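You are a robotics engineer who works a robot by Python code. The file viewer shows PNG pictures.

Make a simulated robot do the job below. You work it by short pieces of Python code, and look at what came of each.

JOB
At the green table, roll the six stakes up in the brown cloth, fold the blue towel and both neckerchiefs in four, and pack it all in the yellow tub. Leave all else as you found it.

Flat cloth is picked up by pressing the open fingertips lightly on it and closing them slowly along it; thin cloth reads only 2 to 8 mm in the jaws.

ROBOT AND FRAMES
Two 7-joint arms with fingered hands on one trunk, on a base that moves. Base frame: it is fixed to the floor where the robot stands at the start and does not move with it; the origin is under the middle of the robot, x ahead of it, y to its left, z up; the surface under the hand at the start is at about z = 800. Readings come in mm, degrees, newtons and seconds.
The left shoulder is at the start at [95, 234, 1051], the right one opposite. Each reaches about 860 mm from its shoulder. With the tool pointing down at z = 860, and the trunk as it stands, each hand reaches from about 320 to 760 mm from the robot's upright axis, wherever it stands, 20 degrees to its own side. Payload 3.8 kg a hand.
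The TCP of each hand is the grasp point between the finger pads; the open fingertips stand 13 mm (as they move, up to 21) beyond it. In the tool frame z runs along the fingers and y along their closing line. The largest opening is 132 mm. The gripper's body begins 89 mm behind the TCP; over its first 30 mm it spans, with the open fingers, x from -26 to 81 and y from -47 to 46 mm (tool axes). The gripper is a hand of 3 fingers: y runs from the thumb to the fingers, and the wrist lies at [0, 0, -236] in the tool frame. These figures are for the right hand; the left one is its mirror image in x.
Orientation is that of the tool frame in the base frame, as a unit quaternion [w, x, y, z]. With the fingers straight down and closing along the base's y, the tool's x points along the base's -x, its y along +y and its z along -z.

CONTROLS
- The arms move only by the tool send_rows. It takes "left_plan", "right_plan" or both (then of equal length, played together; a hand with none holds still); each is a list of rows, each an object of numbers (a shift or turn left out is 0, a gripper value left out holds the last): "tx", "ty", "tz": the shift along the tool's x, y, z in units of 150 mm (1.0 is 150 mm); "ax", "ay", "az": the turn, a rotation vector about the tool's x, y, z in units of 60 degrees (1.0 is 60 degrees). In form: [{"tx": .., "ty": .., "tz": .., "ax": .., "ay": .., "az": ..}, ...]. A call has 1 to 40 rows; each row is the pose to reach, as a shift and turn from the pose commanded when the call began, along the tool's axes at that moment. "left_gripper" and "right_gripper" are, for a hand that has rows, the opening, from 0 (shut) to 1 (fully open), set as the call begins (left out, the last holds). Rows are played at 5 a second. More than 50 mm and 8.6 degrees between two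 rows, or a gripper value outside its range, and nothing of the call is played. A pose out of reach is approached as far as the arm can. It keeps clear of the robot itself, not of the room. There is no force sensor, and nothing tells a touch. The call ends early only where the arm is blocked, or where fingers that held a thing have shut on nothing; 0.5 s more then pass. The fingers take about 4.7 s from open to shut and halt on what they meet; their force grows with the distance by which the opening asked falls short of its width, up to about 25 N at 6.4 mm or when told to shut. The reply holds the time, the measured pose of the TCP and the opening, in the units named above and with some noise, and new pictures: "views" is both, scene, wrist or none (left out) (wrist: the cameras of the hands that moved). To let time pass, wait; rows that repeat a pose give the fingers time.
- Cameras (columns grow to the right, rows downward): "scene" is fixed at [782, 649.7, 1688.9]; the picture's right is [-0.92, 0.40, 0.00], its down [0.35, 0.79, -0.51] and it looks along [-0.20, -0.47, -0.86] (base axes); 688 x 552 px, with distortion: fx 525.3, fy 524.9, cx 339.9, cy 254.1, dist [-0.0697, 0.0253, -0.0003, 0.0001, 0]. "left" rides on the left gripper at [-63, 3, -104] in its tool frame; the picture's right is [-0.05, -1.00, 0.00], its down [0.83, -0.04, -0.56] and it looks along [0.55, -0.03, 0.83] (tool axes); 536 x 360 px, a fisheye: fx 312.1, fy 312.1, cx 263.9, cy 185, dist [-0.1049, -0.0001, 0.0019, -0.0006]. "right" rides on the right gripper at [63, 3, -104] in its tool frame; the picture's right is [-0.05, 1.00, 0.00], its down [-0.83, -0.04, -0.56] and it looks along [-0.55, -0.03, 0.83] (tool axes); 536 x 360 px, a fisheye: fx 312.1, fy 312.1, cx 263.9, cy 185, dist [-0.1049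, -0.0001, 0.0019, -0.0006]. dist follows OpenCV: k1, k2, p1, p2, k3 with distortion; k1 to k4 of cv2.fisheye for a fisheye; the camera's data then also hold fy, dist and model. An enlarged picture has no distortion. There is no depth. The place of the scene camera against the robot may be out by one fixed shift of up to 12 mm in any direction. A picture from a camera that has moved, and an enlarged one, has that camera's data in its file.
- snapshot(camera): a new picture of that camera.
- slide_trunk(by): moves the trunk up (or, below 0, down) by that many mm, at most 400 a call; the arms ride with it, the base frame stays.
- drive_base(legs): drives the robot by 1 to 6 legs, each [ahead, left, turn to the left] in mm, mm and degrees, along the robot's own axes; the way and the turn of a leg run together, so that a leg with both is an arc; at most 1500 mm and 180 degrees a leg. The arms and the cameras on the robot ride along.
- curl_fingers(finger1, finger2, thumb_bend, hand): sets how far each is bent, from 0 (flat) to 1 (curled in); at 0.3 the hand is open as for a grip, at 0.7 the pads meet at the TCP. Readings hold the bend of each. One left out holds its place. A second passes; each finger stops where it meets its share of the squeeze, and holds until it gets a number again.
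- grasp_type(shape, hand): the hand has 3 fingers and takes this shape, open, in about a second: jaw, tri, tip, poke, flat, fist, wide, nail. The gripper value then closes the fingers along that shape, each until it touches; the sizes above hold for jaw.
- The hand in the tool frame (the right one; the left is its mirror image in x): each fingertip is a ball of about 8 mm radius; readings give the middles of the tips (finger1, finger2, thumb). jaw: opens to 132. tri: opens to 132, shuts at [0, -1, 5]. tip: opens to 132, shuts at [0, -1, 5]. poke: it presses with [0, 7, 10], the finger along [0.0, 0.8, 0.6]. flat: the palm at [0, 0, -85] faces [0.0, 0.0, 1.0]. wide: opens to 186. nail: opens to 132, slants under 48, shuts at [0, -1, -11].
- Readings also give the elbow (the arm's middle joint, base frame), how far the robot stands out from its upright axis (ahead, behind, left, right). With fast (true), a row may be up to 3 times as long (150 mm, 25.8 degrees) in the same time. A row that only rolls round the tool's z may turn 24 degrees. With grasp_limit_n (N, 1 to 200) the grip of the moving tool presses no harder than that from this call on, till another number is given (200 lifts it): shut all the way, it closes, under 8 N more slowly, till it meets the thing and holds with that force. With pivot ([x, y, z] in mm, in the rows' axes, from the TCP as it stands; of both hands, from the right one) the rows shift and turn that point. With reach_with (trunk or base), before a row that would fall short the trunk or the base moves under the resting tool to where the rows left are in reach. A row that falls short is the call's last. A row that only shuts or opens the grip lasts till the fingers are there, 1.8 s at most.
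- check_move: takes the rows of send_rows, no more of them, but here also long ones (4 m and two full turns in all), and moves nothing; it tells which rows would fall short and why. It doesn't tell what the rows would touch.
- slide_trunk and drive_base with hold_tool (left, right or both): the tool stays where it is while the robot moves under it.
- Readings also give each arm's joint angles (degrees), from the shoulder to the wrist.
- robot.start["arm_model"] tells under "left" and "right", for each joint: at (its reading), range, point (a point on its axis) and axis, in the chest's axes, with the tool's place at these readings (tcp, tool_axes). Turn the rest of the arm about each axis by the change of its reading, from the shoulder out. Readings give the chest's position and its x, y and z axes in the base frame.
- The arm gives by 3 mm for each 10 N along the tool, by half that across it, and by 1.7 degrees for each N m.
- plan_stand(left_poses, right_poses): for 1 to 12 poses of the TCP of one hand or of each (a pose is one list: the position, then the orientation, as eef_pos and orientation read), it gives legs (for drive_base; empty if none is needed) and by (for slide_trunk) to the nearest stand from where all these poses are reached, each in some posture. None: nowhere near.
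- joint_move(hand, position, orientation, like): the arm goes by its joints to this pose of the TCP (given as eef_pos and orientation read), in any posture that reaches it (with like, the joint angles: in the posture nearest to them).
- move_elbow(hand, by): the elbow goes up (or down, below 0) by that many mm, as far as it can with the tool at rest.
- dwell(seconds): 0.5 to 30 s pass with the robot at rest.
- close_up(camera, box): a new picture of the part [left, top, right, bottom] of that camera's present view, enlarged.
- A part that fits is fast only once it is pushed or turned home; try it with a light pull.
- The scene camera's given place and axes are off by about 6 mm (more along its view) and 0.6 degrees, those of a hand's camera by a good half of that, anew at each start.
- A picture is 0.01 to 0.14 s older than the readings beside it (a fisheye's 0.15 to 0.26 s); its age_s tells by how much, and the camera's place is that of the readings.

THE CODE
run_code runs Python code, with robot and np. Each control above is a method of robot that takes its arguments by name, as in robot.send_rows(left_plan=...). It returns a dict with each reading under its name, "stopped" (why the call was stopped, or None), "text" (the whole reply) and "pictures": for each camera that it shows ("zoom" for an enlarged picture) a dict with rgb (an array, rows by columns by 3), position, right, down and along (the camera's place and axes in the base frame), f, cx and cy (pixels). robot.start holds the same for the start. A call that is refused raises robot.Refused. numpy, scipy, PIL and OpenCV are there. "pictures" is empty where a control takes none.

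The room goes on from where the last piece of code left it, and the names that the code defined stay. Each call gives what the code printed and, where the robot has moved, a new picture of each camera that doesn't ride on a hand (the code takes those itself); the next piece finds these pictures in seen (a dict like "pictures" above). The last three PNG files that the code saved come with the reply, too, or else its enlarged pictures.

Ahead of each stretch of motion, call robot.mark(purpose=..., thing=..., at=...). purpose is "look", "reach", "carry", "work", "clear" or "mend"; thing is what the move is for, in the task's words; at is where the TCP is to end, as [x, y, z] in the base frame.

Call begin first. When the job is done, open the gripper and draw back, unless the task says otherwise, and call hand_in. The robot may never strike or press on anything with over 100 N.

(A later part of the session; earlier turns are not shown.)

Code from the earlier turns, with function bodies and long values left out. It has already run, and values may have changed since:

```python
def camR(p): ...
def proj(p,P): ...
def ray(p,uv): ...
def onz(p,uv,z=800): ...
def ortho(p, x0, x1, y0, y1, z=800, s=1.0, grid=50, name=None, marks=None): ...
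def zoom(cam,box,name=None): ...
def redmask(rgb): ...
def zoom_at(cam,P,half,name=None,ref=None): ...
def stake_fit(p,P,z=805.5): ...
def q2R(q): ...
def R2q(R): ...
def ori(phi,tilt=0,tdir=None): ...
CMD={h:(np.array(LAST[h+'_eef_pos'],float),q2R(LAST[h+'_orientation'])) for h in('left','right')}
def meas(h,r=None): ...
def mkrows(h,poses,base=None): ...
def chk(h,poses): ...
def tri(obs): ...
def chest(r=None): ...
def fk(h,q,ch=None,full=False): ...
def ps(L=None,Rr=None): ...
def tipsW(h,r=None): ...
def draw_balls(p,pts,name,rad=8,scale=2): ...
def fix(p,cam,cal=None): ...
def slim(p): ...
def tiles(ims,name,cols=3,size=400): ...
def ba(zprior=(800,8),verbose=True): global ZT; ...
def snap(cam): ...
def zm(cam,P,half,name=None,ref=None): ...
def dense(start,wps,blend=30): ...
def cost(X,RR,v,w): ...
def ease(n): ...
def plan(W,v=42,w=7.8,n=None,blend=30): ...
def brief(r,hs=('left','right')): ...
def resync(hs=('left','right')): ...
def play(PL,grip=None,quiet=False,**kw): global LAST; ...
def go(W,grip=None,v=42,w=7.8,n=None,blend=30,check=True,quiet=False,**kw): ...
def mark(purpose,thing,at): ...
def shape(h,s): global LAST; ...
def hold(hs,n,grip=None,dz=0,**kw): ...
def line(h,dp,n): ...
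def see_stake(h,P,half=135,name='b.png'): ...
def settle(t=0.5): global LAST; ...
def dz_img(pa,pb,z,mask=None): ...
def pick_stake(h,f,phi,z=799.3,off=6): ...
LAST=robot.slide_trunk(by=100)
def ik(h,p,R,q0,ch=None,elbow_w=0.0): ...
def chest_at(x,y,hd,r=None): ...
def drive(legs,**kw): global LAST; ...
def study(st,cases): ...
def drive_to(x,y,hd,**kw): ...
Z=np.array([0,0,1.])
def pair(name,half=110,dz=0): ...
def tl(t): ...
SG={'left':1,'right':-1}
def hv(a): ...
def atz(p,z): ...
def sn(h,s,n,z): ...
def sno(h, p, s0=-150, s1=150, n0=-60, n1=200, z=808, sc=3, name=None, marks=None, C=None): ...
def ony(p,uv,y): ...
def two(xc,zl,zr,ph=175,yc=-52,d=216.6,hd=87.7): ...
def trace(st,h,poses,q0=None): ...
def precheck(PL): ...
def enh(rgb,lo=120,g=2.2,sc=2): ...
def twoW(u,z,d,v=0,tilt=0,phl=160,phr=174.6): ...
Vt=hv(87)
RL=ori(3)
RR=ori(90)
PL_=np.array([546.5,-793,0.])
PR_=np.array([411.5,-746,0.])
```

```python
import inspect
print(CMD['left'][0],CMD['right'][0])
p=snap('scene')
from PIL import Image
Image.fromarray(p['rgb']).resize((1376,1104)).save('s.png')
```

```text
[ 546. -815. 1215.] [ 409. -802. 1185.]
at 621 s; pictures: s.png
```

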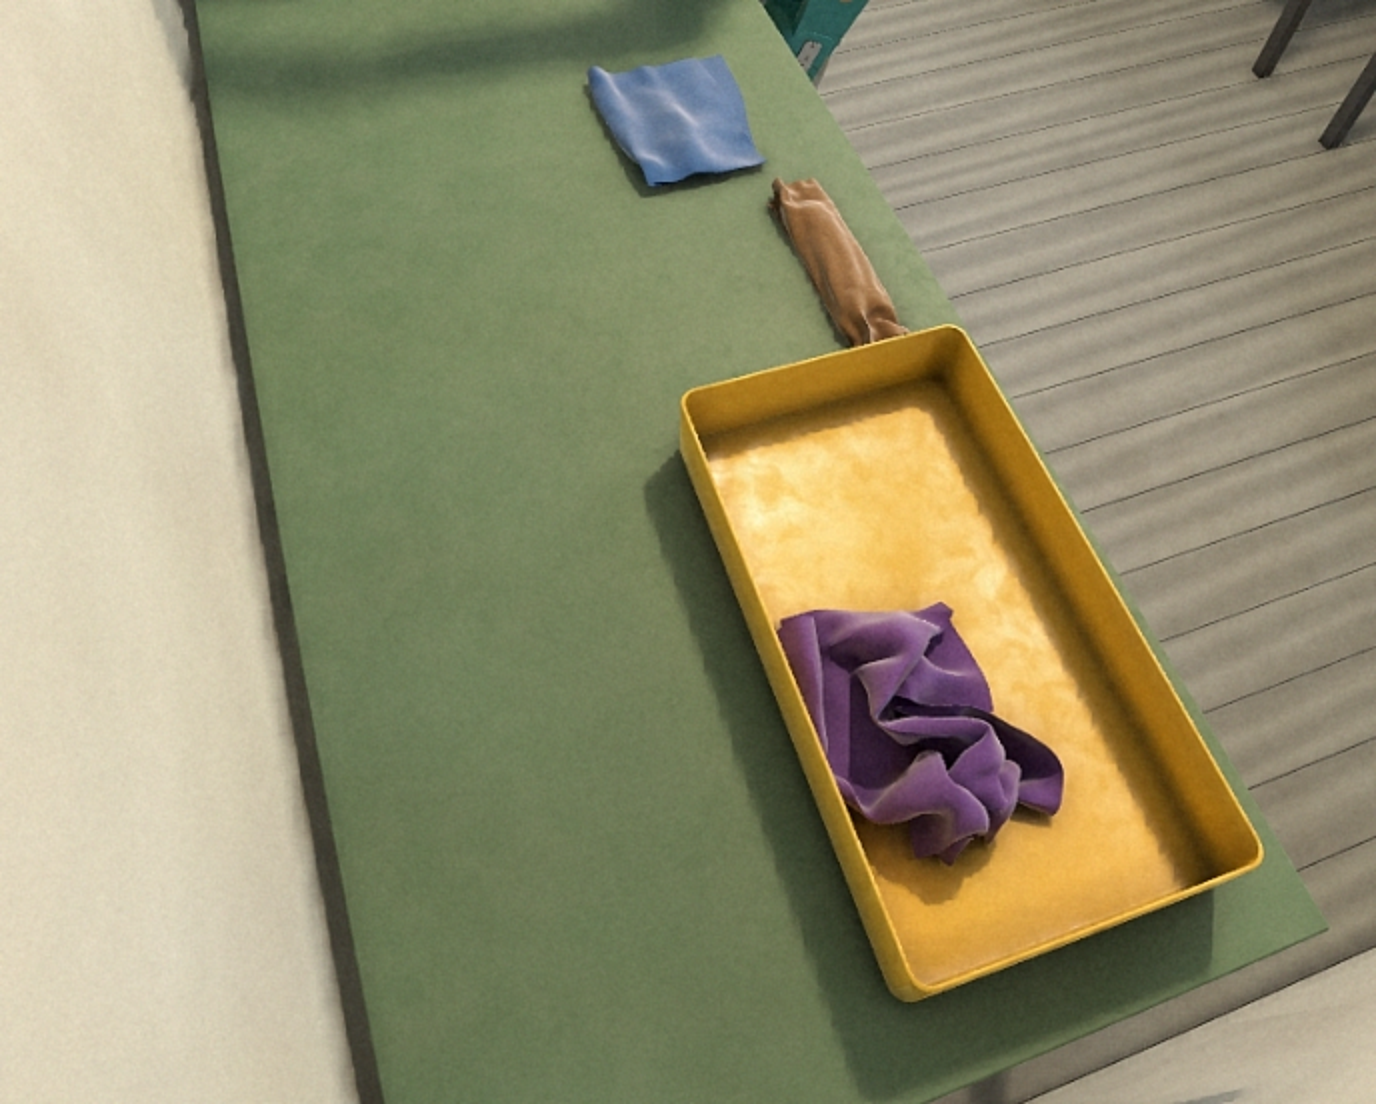

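```python
pl=snap('left');pr=snap('right')
enh(pl['rgb']).save('l.png');enh(pr['rgb']).save('r.png')
for h in ('left','right'):
    print(h,CMD[h][1].as_matrix().round(2)); print(tipsW(h).round(0))
print(pl['position'],pr['position'])
print(LAST['text'][:1500])
```

```text
left [[-0.1  1.   0. ]
 [ 1.   0.1  0. ]
 [ 0.   0.  -1. ]]
[[ 544. -827. 1210.]
 [ 549. -803. 1210.]
 [ 539. -815. 1211.]]
right [[-1.  0.  0.]
 [ 0.  1.  0.]
 [ 0.  0. -1.]]
[[ 396. -797. 1179.]
 [ 420. -793. 1181.]
 [ 409. -810. 1180.]]
[ 550.8 -875.7 1318.2] [ 342.5 -794.  1288.4]
clock: 616.7
left_eef_pos: [546.0, -815.7, 1214.9]
left_orientation: [-0.001, 0.688, 0.725, -0.001]
left_width: 0.0
left_shape: jaw
left_bend: [0.74, 0.71, 0.71]
left_fingertips: [[-11.2, -2.4, 4.5], [12.2, 3.7, 4.4], [0.7, -6.7, 3.8]]
left_joint angles: [137.0, 28.1, -80.1, 45.0, -64.8, 109.9, -120.9]
left_elbow: [370.0, -602.2, 1338.0]
right_eef_pos: [408.6, -802.3, 1184.8]
right_orientation: [0.0, -0.002, 1.0, 0.002]
right_width: 0.0
right_shape: jaw
right_bend: [0.71, 0.7, 0.7]
right_fingertips: [[12.3, 5.4, 5.4], [-11.8, 9.7, 3.5], [0.0, -7.7, 4.5]]
right_joint angles: [132.1, 43.7, -68.0, 91.9, 120.8, -103.7, -11.7]
right_elbow: [326.8, -1078.0, 1335.1]
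trunk travel left (down, up): [-444.0, 38.0]
robot x, y, heading: [25.8, -764.1, -5.4]
stands out: [580.0, 280.0, 300.0, 350.0]
chest position: [37.2, -765.5, 1148.5]
chest axes: [[0.955, -0.087, -0.2836], [0.0907, 0.9959, 0.0], [0.2824, -0.0257, 0.959]]
at 624 s; pictures: l.png, r.png
```

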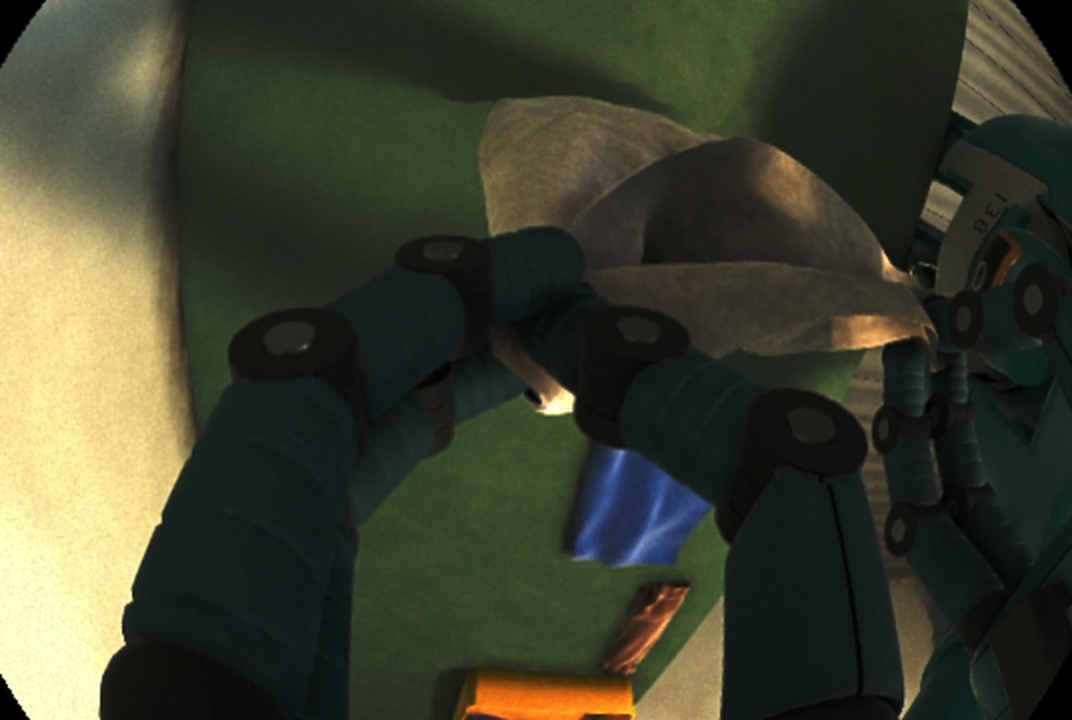

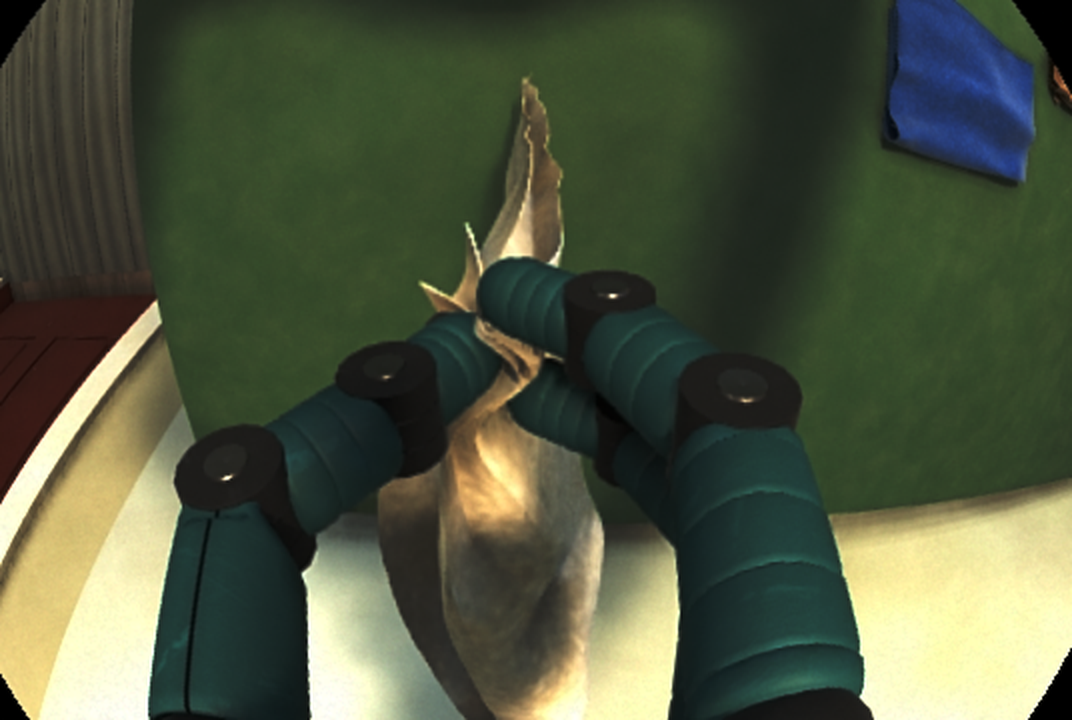

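```python
Vd=hv(84.6)
L0=CMD['left'][0].copy();R0=CMD['right'][0].copy()
def wp(s,dz): return (L0+Vd*s+[0,0,dz],RL),(R0+Vd*s+[0,0,dz],RR)
seq=[(-65,-8),(15,-42),(90,-100),(205,-236)]
W={'left':[wp(*a)[0] for a in seq],'right':[wp(*a)[1] for a in seq]}
print(precheck(plan(W,30,7.8,None,25)), W['left'][-1][0],W['right'][-1][0])
mark('work','white neckerchief',W['right'][-1][0])
go(W,v=28,blend=25)
settle()
pl=snap('left');pr=snap('right')
enh(pl['rgb']).save('l.png');enh(pr['rgb']).save('r.png')
ortho(pr,300,700,-950,-500,803,2,50,'o.png')
```

```text
True [ 565.3 -610.9  979. ] [ 428.3 -597.9  949. ]
left: pos [ 564.9 -611.6  978.9] err [-0.4 -0.7 -0.1] rot_err 0.4 w 0.0 bend [0.74, 0.71, 0.71] tips [[-11.2, -2.4, 4.5], [12.2, 5.3, 5.8], [0.1, -6.1, 2.6]] q [109.7, 63.9, -85.0, 92.5, -76.3, 84.9, -120.9]
right: pos [ 427.7 -598.   948. ] err [-0.6 -0.1 -1. ] rot_err 0.2 w 0.0 bend [0.71, 0.7, 0.7] tips [[12.3, 5.4, 5.4], [-11.8, 9.7, 3.5], [0.0, -7.7, 4.5]] q [120.8, 4.8, -81.6, 68.2, 102.7, -83.4, -7.8]
at 628 s; pictures: scene, l.png, r.png, o.png
```

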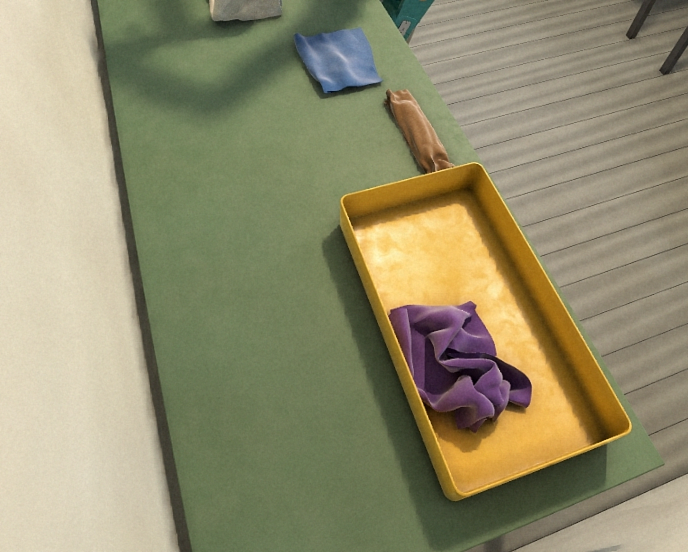

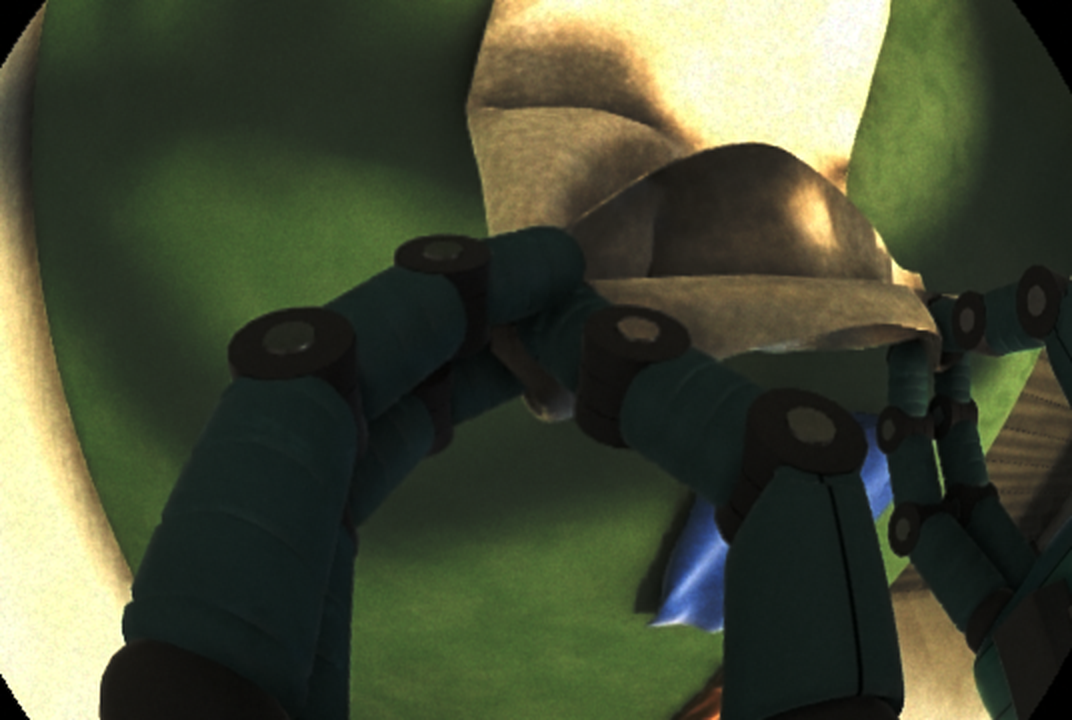

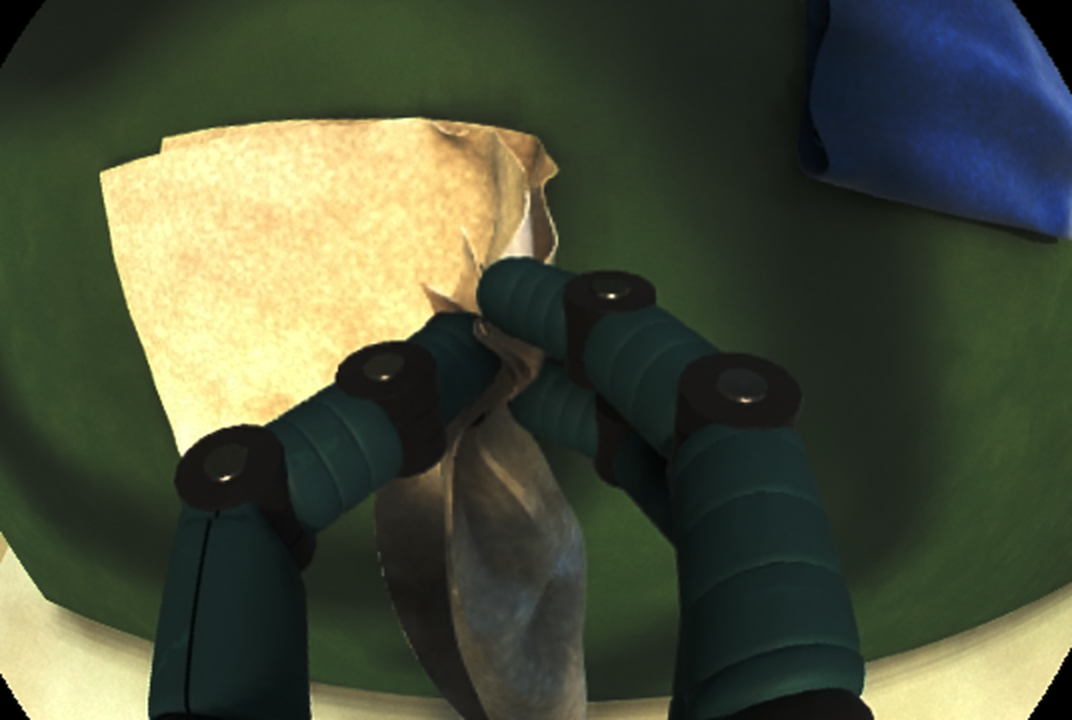

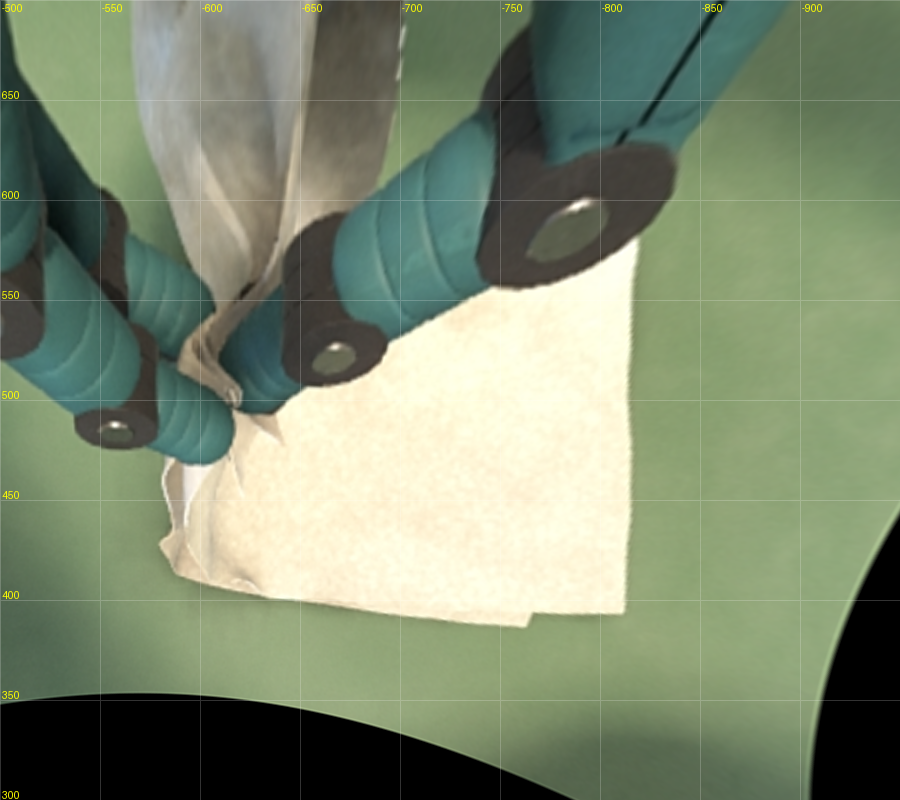

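```python
a=zm('right',np.array([400,-770,803.]),70); Image.fromarray(a['rgb']).save('a.png')
b=zm('right',np.array([425,-600,880.]),130); Image.fromarray(b['rgb']).save('b.png')
c=zm('scene',np.array([490,-610,830.]),60); Image.fromarray(c['rgb']).save('c.png')
print(a['rgb'].shape,b['rgb'].shape,c['rgb'].shape)
```

```text
(536, 536, 3) (536, 536, 3) (548, 688, 3)
at 628 s; pictures: a.png, b.png, c.png
```

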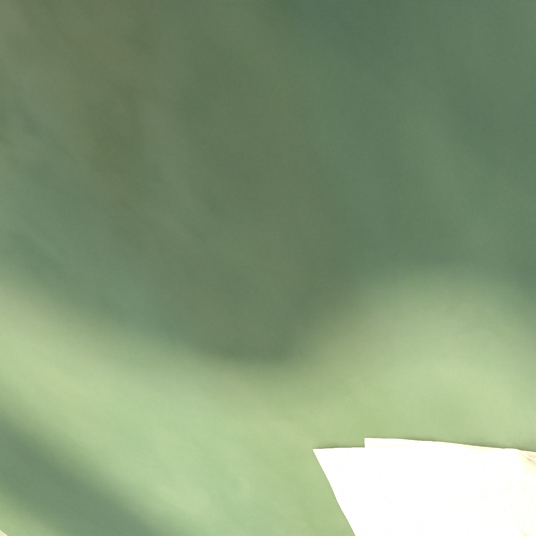

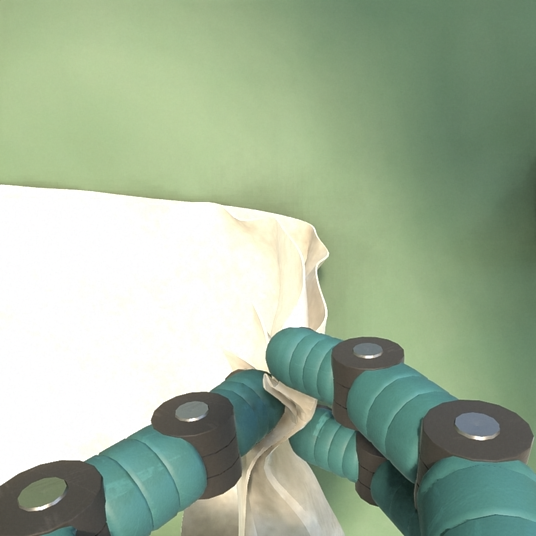

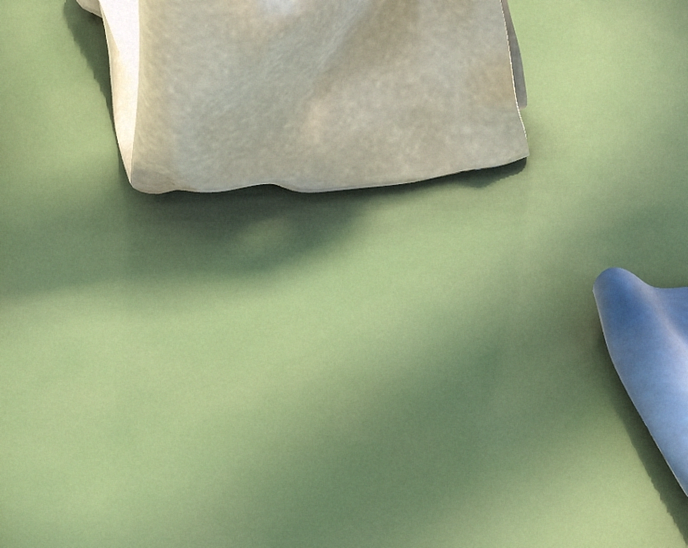

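```python
seq=[(240,-200),(275,-170)]
W={'left':[wp(*a)[0] for a in seq],'right':[wp(*a)[1] for a in seq]}
print(precheck(plan(W,25,7.8,None,25)), W['left'][-1][0],W['right'][-1][0])
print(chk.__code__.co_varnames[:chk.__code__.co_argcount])
```

```text
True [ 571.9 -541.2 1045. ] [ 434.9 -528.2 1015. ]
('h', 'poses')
at 628 s; pictures: scene
```

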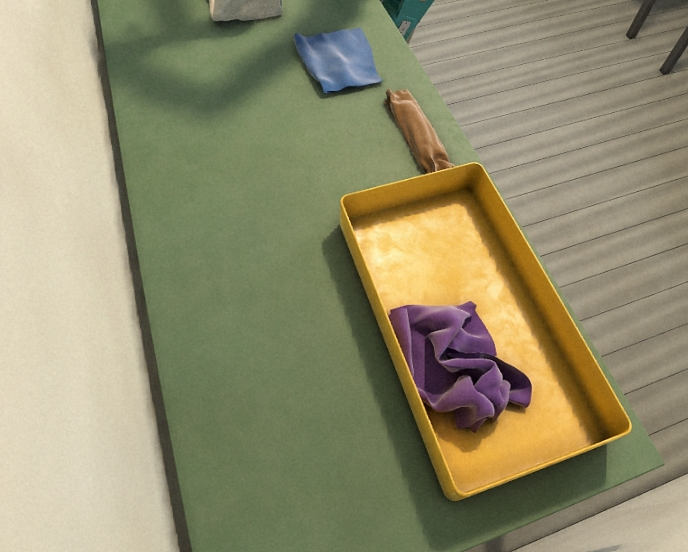

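```python
seq=[(240,-195),(278,-168),(280,-236)]
W={'left':[wp(*a)[0] for a in seq],'right':[wp(*a)[1] for a in seq]}
print(precheck(plan(W,25,7.8,None,12)))
mark('work','white neckerchief',W['right'][-1][0])
go(W,v=24,blend=12)
settle()
pl=snap('left');pr=snap('right')
enh(pl['rgb']).save('l.png');enh(pr['rgb']).save('r.png')
ortho(pr,300,700,-900,-450,803,2,50,'o.png')
```

```text
True
left: pos [ 572.4 -537.1  978.9] err [ 0.  -0.9 -0.1] rot_err 0.3 w 0.0 bend [0.74, 0.71, 0.71] tips [[-11.2, -2.4, 4.5], [12.8, 4.8, 5.2], [0.1, -6.1, 2.6]] q [107.8, 72.6, -85.6, 92.5, -76.6, 85.0, -129.8]
right: pos [ 434.5 -523.5  949.1] err [-0.9 -0.3  0.1] rot_err 0.3 w 0.0 bend [0.71, 0.7, 0.7] tips [[12.3, 5.4, 5.4], [-11.8, 9.7, 3.5], [0.0, -7.7, 4.5]] q [124.9, -14.0, -79.3, 36.6, 103.5, -87.1, -19.7]
at 631 s; pictures: scene, l.png, r.png, o.png
```

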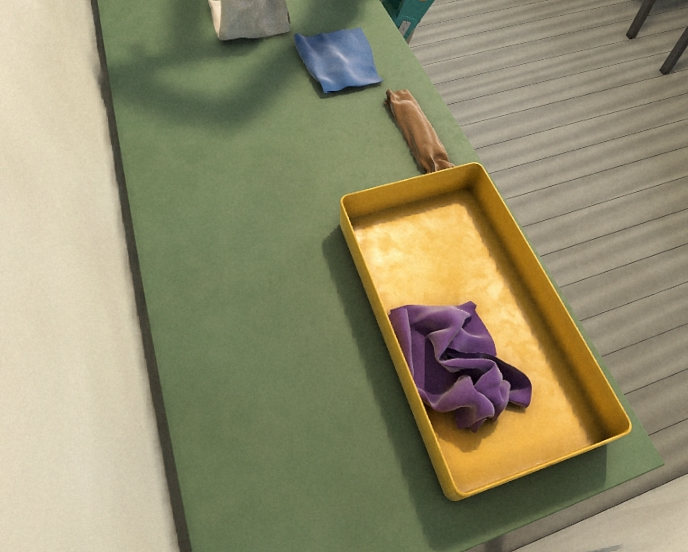

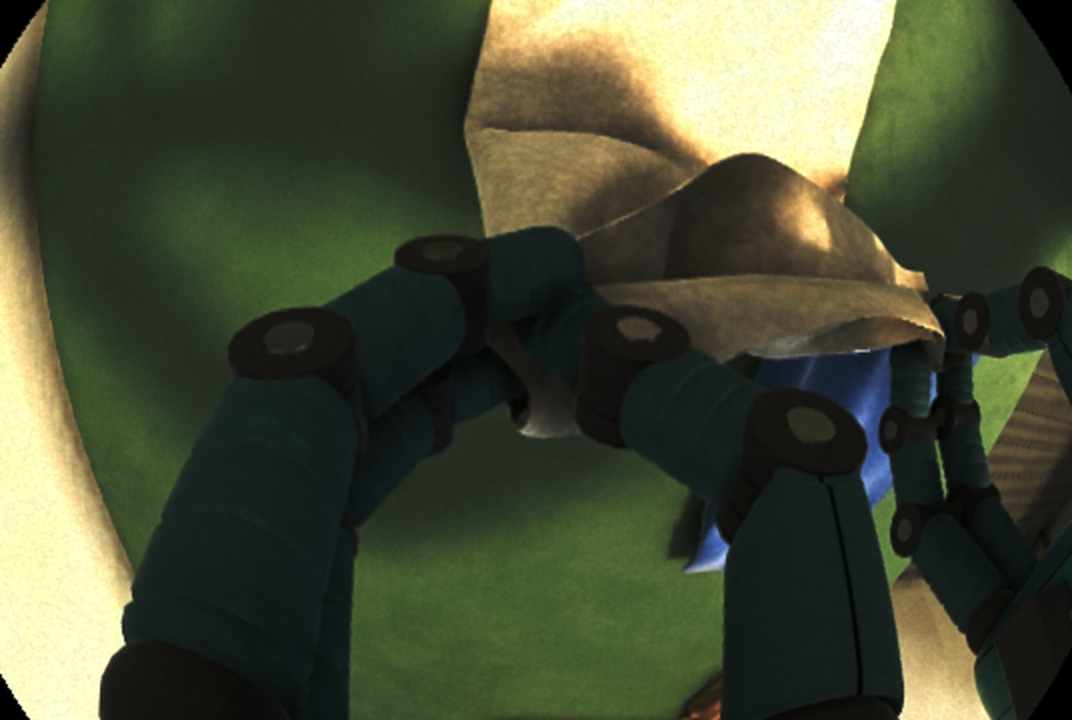

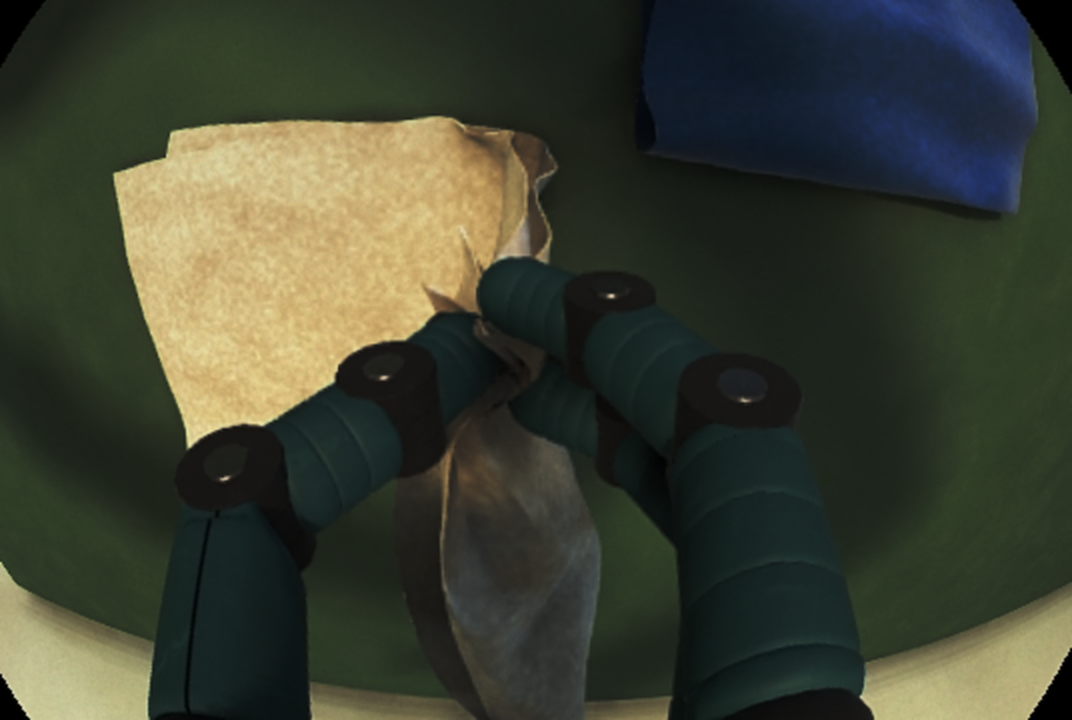

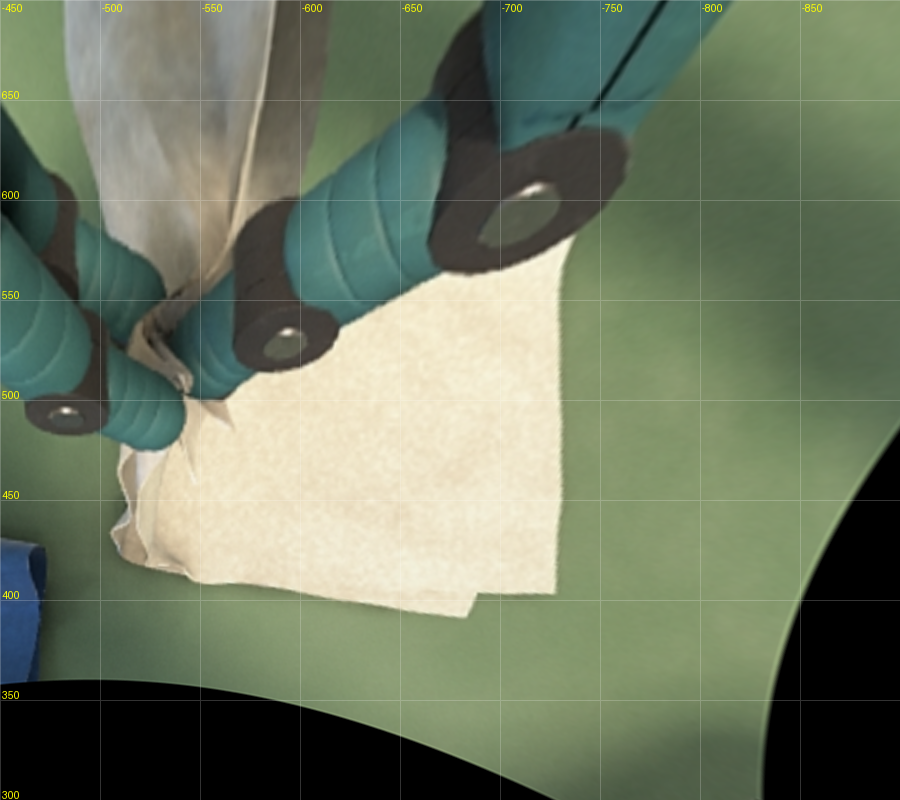

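```python
Wl=[(569,-590,972),(563,-665,925),(557,-718,870),(556,-728,845),(556,-718,824)]
Wr=[(432,-565,945),(426,-630,908),(421,-678,872),(419,-690,852),(420,-675,827)]
W={'left':[(np.array(p,float),RL) for p in Wl],'right':[(np.array(p,float),RR) for p in Wr]}
mark('work','white neckerchief',Wr[-1])
go(W,v=22,blend=12)
settle()
pl=snap('left');pr=snap('right')
enh(pl['rgb']).save('l.png');enh(pr['rgb']).save('r.png')
ortho(pr,330,630,-800,-480,806,2.5,50,'o.png')
```

```text
left: pos [ 556.3 -718.3  824. ] err [ 0.3 -0.3  0. ] rot_err 0.3 w 0.0 bend [0.74, 0.71, 0.71] tips [[-11.2, -2.4, 4.5], [12.8, 4.8, 5.2], [0.1, -6.1, 2.6]] q [100.2, 43.1, -91.4, 84.5, -87.0, 71.1, -109.9]
right: pos [ 419.2 -674.9  828.5] err [-0.8  0.1  1.5] rot_err 0.2 w 0.0 bend [0.71, 0.7, 0.7] tips [[12.3, 5.4, 5.4], [-11.8, 9.7, 3.5], [0.0, -7.7, 4.5]] q [109.7, 14.0, -92.9, 85.3, 93.3, -70.6, -2.0]
at 635 s; pictures: scene, l.png, r.png, o.png
```

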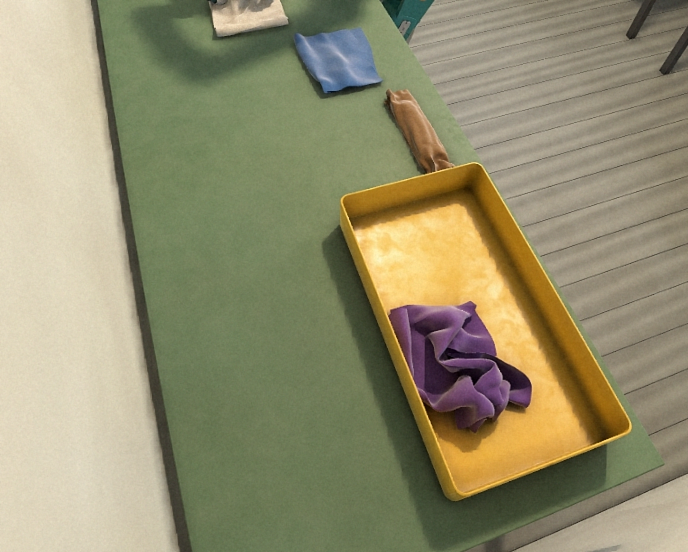

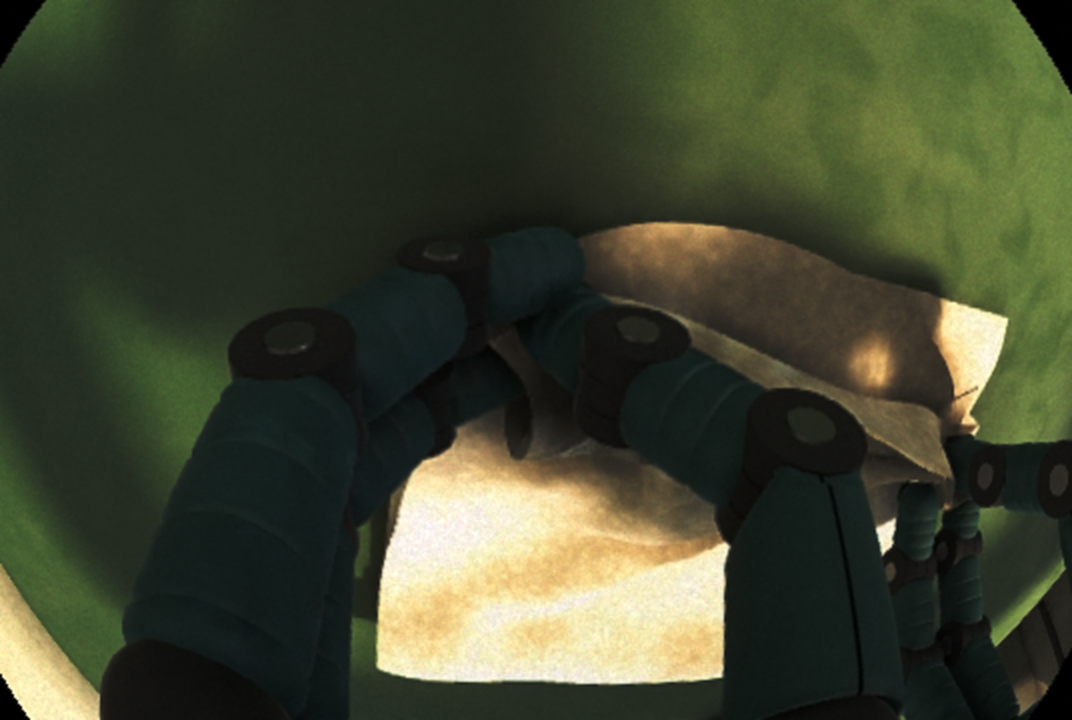

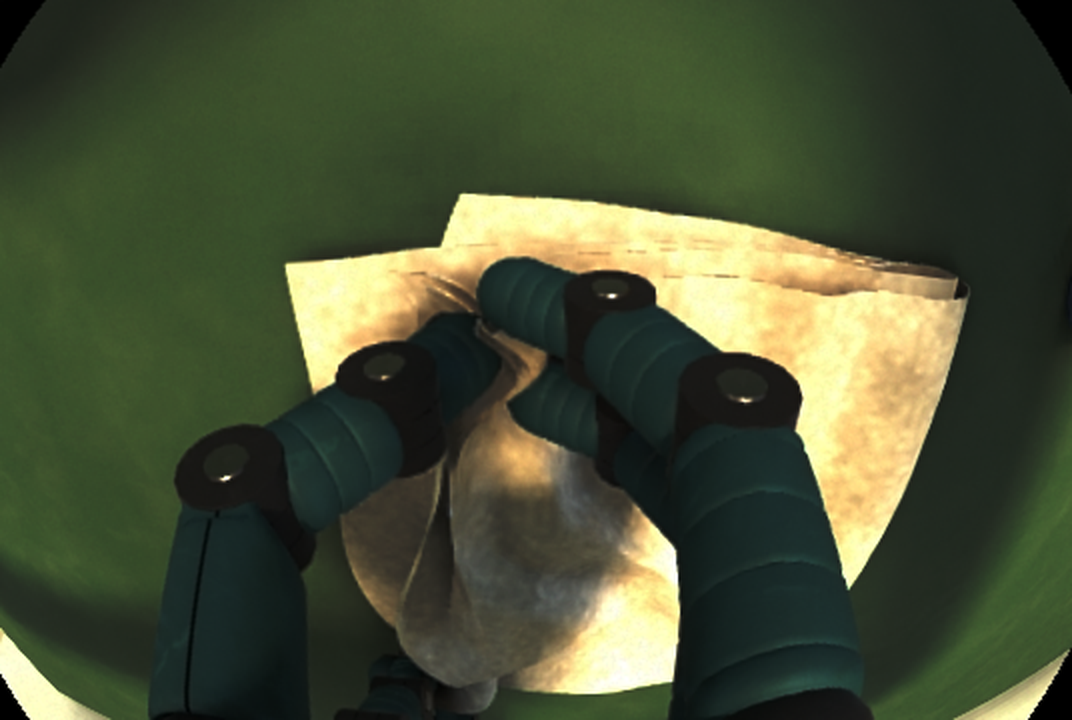

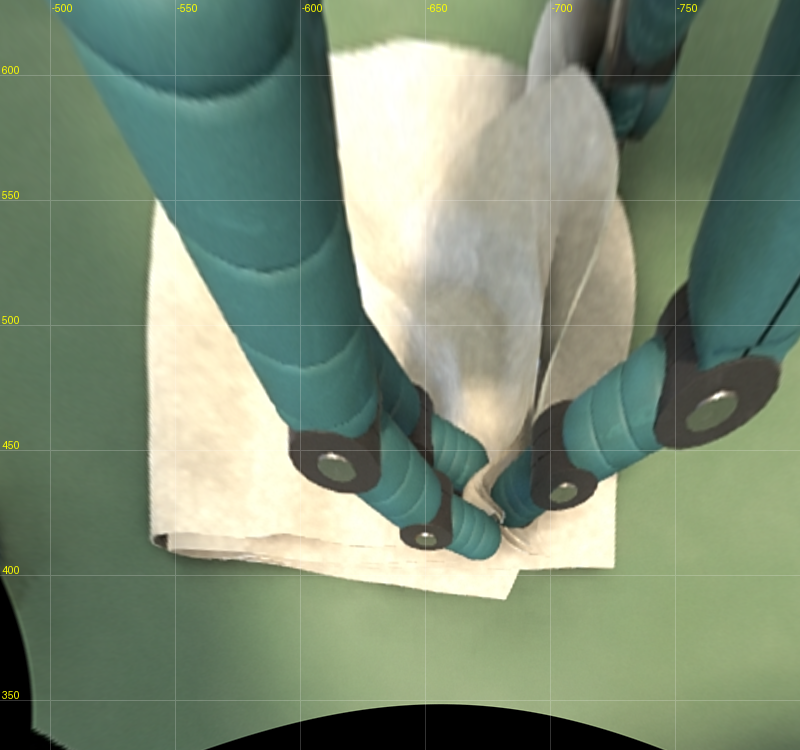

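```python
mark('clear','white neckerchief',[420,-690,930])
pL,_=CMD['left'];pR,_=CMD['right']
n=8
PL={'left':[(pL+np.array([3,-3,1.0])*(i+1)/n*np.array([1,1,6]),RL) for i in range(n)],
    'right':[(pR+np.array([-2,-12,3.0])*(i+1)/n,RR) for i in range(n)]}
play(PL,{'left':40,'right':42})
W={'left':[(CMD['left'][0]+[2,-3,25],RL),(np.array([575,-735,950.]),RL)],'right':[(CMD['right'][0]+[0,-5,25],RR),(np.array([420,-690,950.]),RR)]}
go(W,v=22,blend=10)
settle()
pl=snap('left');pr=snap('right')
enh(pl['rgb']).save('l.png');enh(pr['rgb']).save('r.png')
ortho(pr,330,650,-800,-480,806,2.5,50,'o.png')
```

```text
left: pos [ 559.1 -721.4  830.3] err [ 0.1 -0.4  0.3] rot_err 0.3 w 38.3 bend [0.58, 0.58, 0.58] tips [[-12.5, 28.0, 5.1], [12.3, 27.6, 4.3], [0.3, -29.1, 4.0]] q [100.8, 42.7, -91.0, 83.9, -86.5, 71.8, -110.1]
right: pos [ 417.6 -687.5  829.4] err [-0.4 -0.5 -0.6] rot_err 0.2 w 42.5 bend [0.57, 0.57, 0.57] tips [[12.6, 29.1, 5.5], [-11.9, 28.0, 5.1], [-0.1, -30.2, 3.7]] q [109.5, 16.2, -93.0, 88.3, 92.7, -70.5, -1.2]
left: pos [ 575.2 -735.7  950. ] err [ 0.2 -0.7  0. ] rot_err 0.4 w 38.3 bend [0.58, 0.58, 0.58] tips [[-12.5, 28.0, 5.1], [12.3, 27.6, 4.3], [0.3, -29.1, 4.0]] q [110.4, 43.8, -85.1, 80.1, -78.7, 83.6, -113.2]
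right: pos [ 419.2 -690.3  949.8] err [-0.8 -0.3 -0.2] rot_err 0.2 w 42.5 bend [0.57, 0.57, 0.57] tips [[12.6, 29.1, 5.5], [-11.9, 28.0, 5.1], [-0.1, -30.2, 3.7]] q [118.8, 22.2, -84.0, 91.3, 102.5, -80.1, -2.8]
at 639 s; pictures: scene, l.png, r.png, o.png
```

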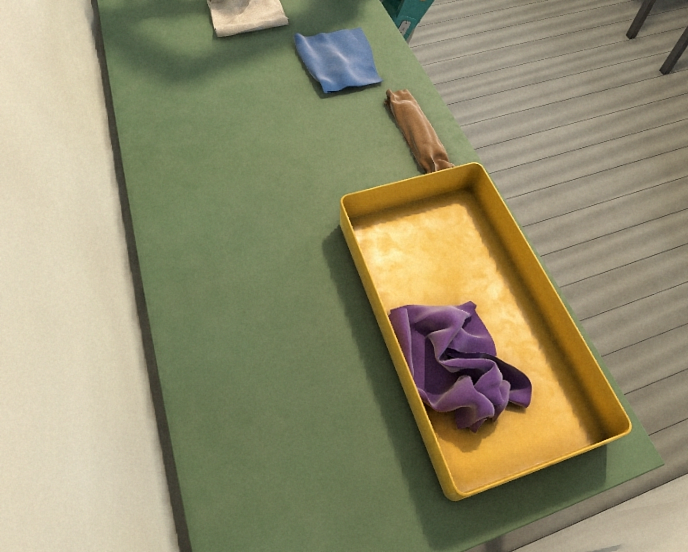

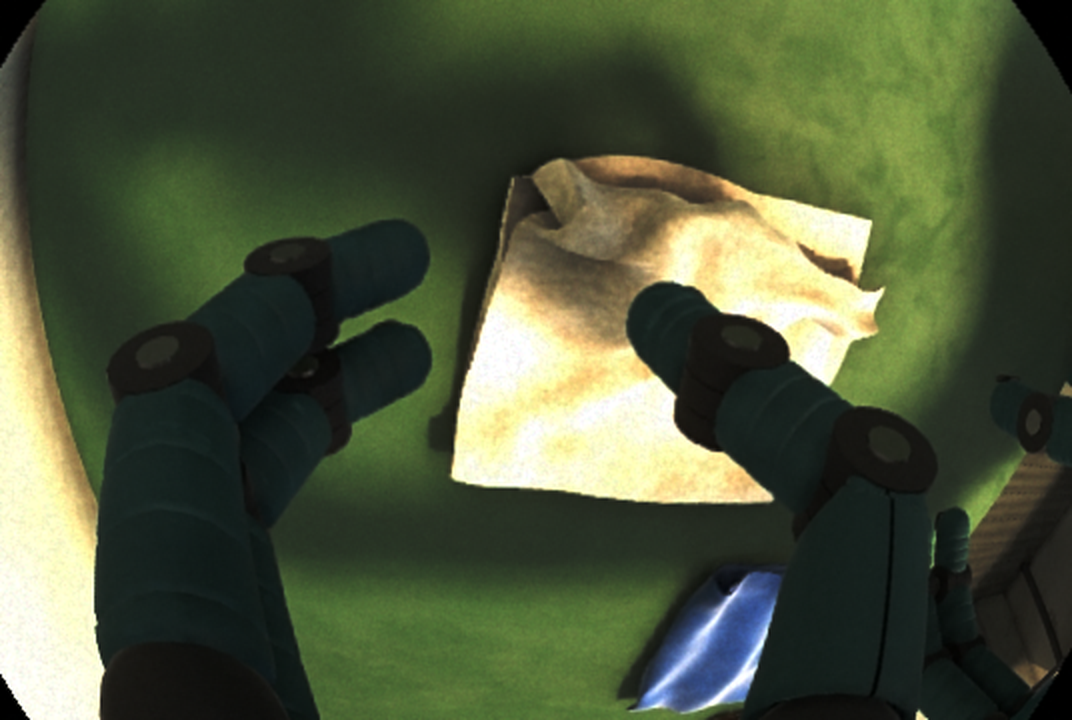

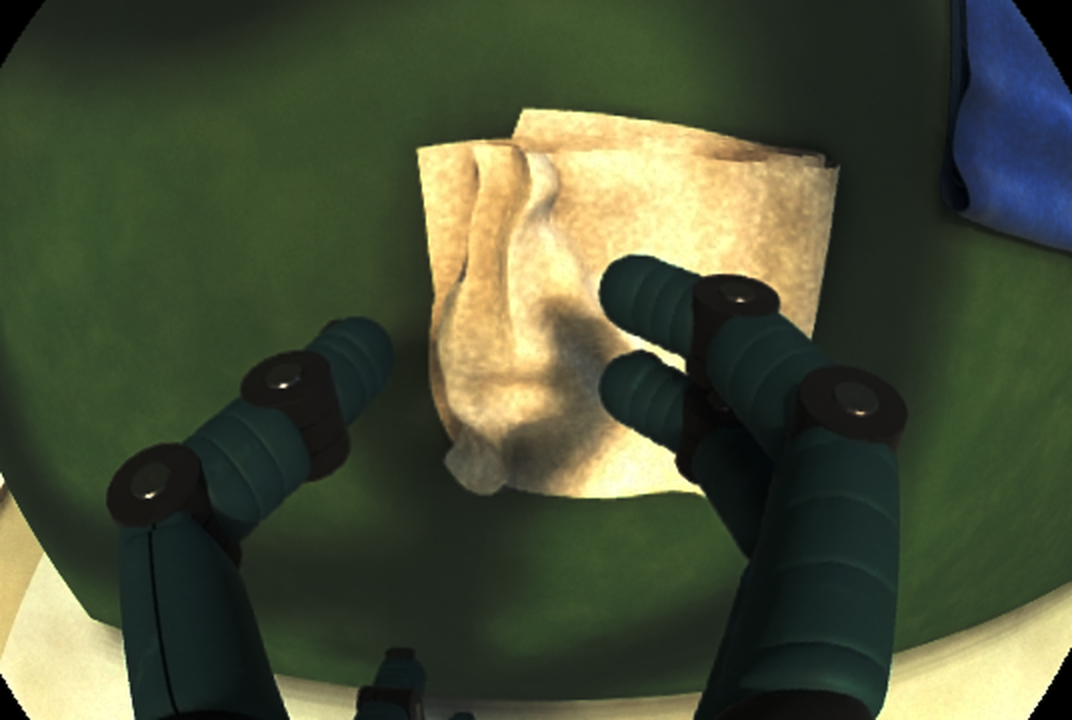

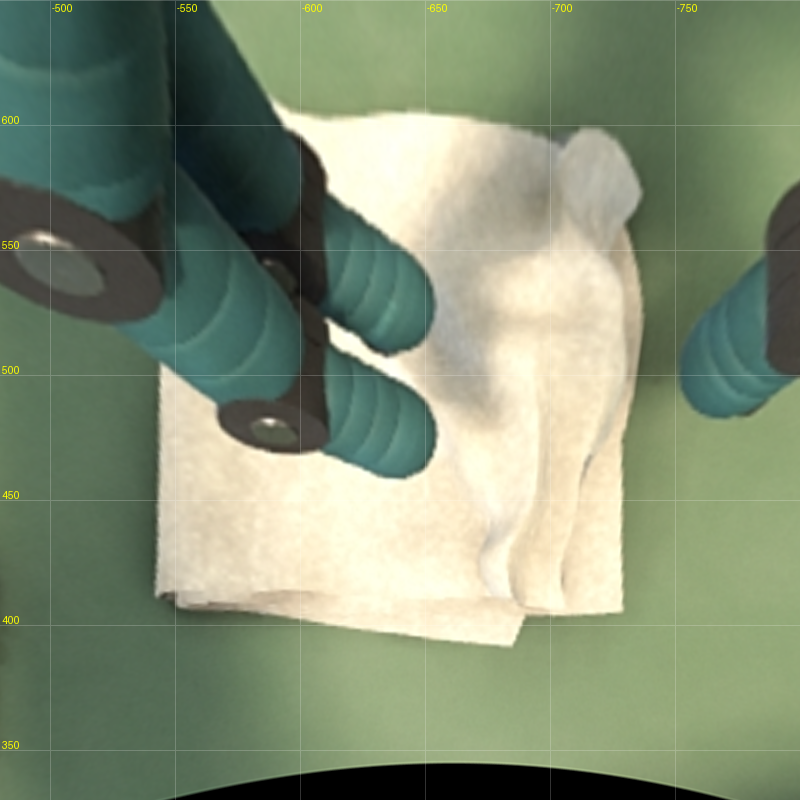

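```python
a=zm('left',np.array([545,-700,815.]),95); enh(a['rgb'],sc=1.5).save('a.png')
b=zm('scene',np.array([500,-600,815.]),70); enh(b['rgb'],sc=1.3).save('b.png')
c=zm('scene',np.array([470,440,815.]),110); Image.fromarray(np.clip((c['rgb']/255.)**0.7*255,0,255).astype(np.uint8)).resize((1376,1096),Image.LANCZOS).save('c.png'); PC=c
```

```text
at 639 s; pictures: a.png, b.png, c.png
```

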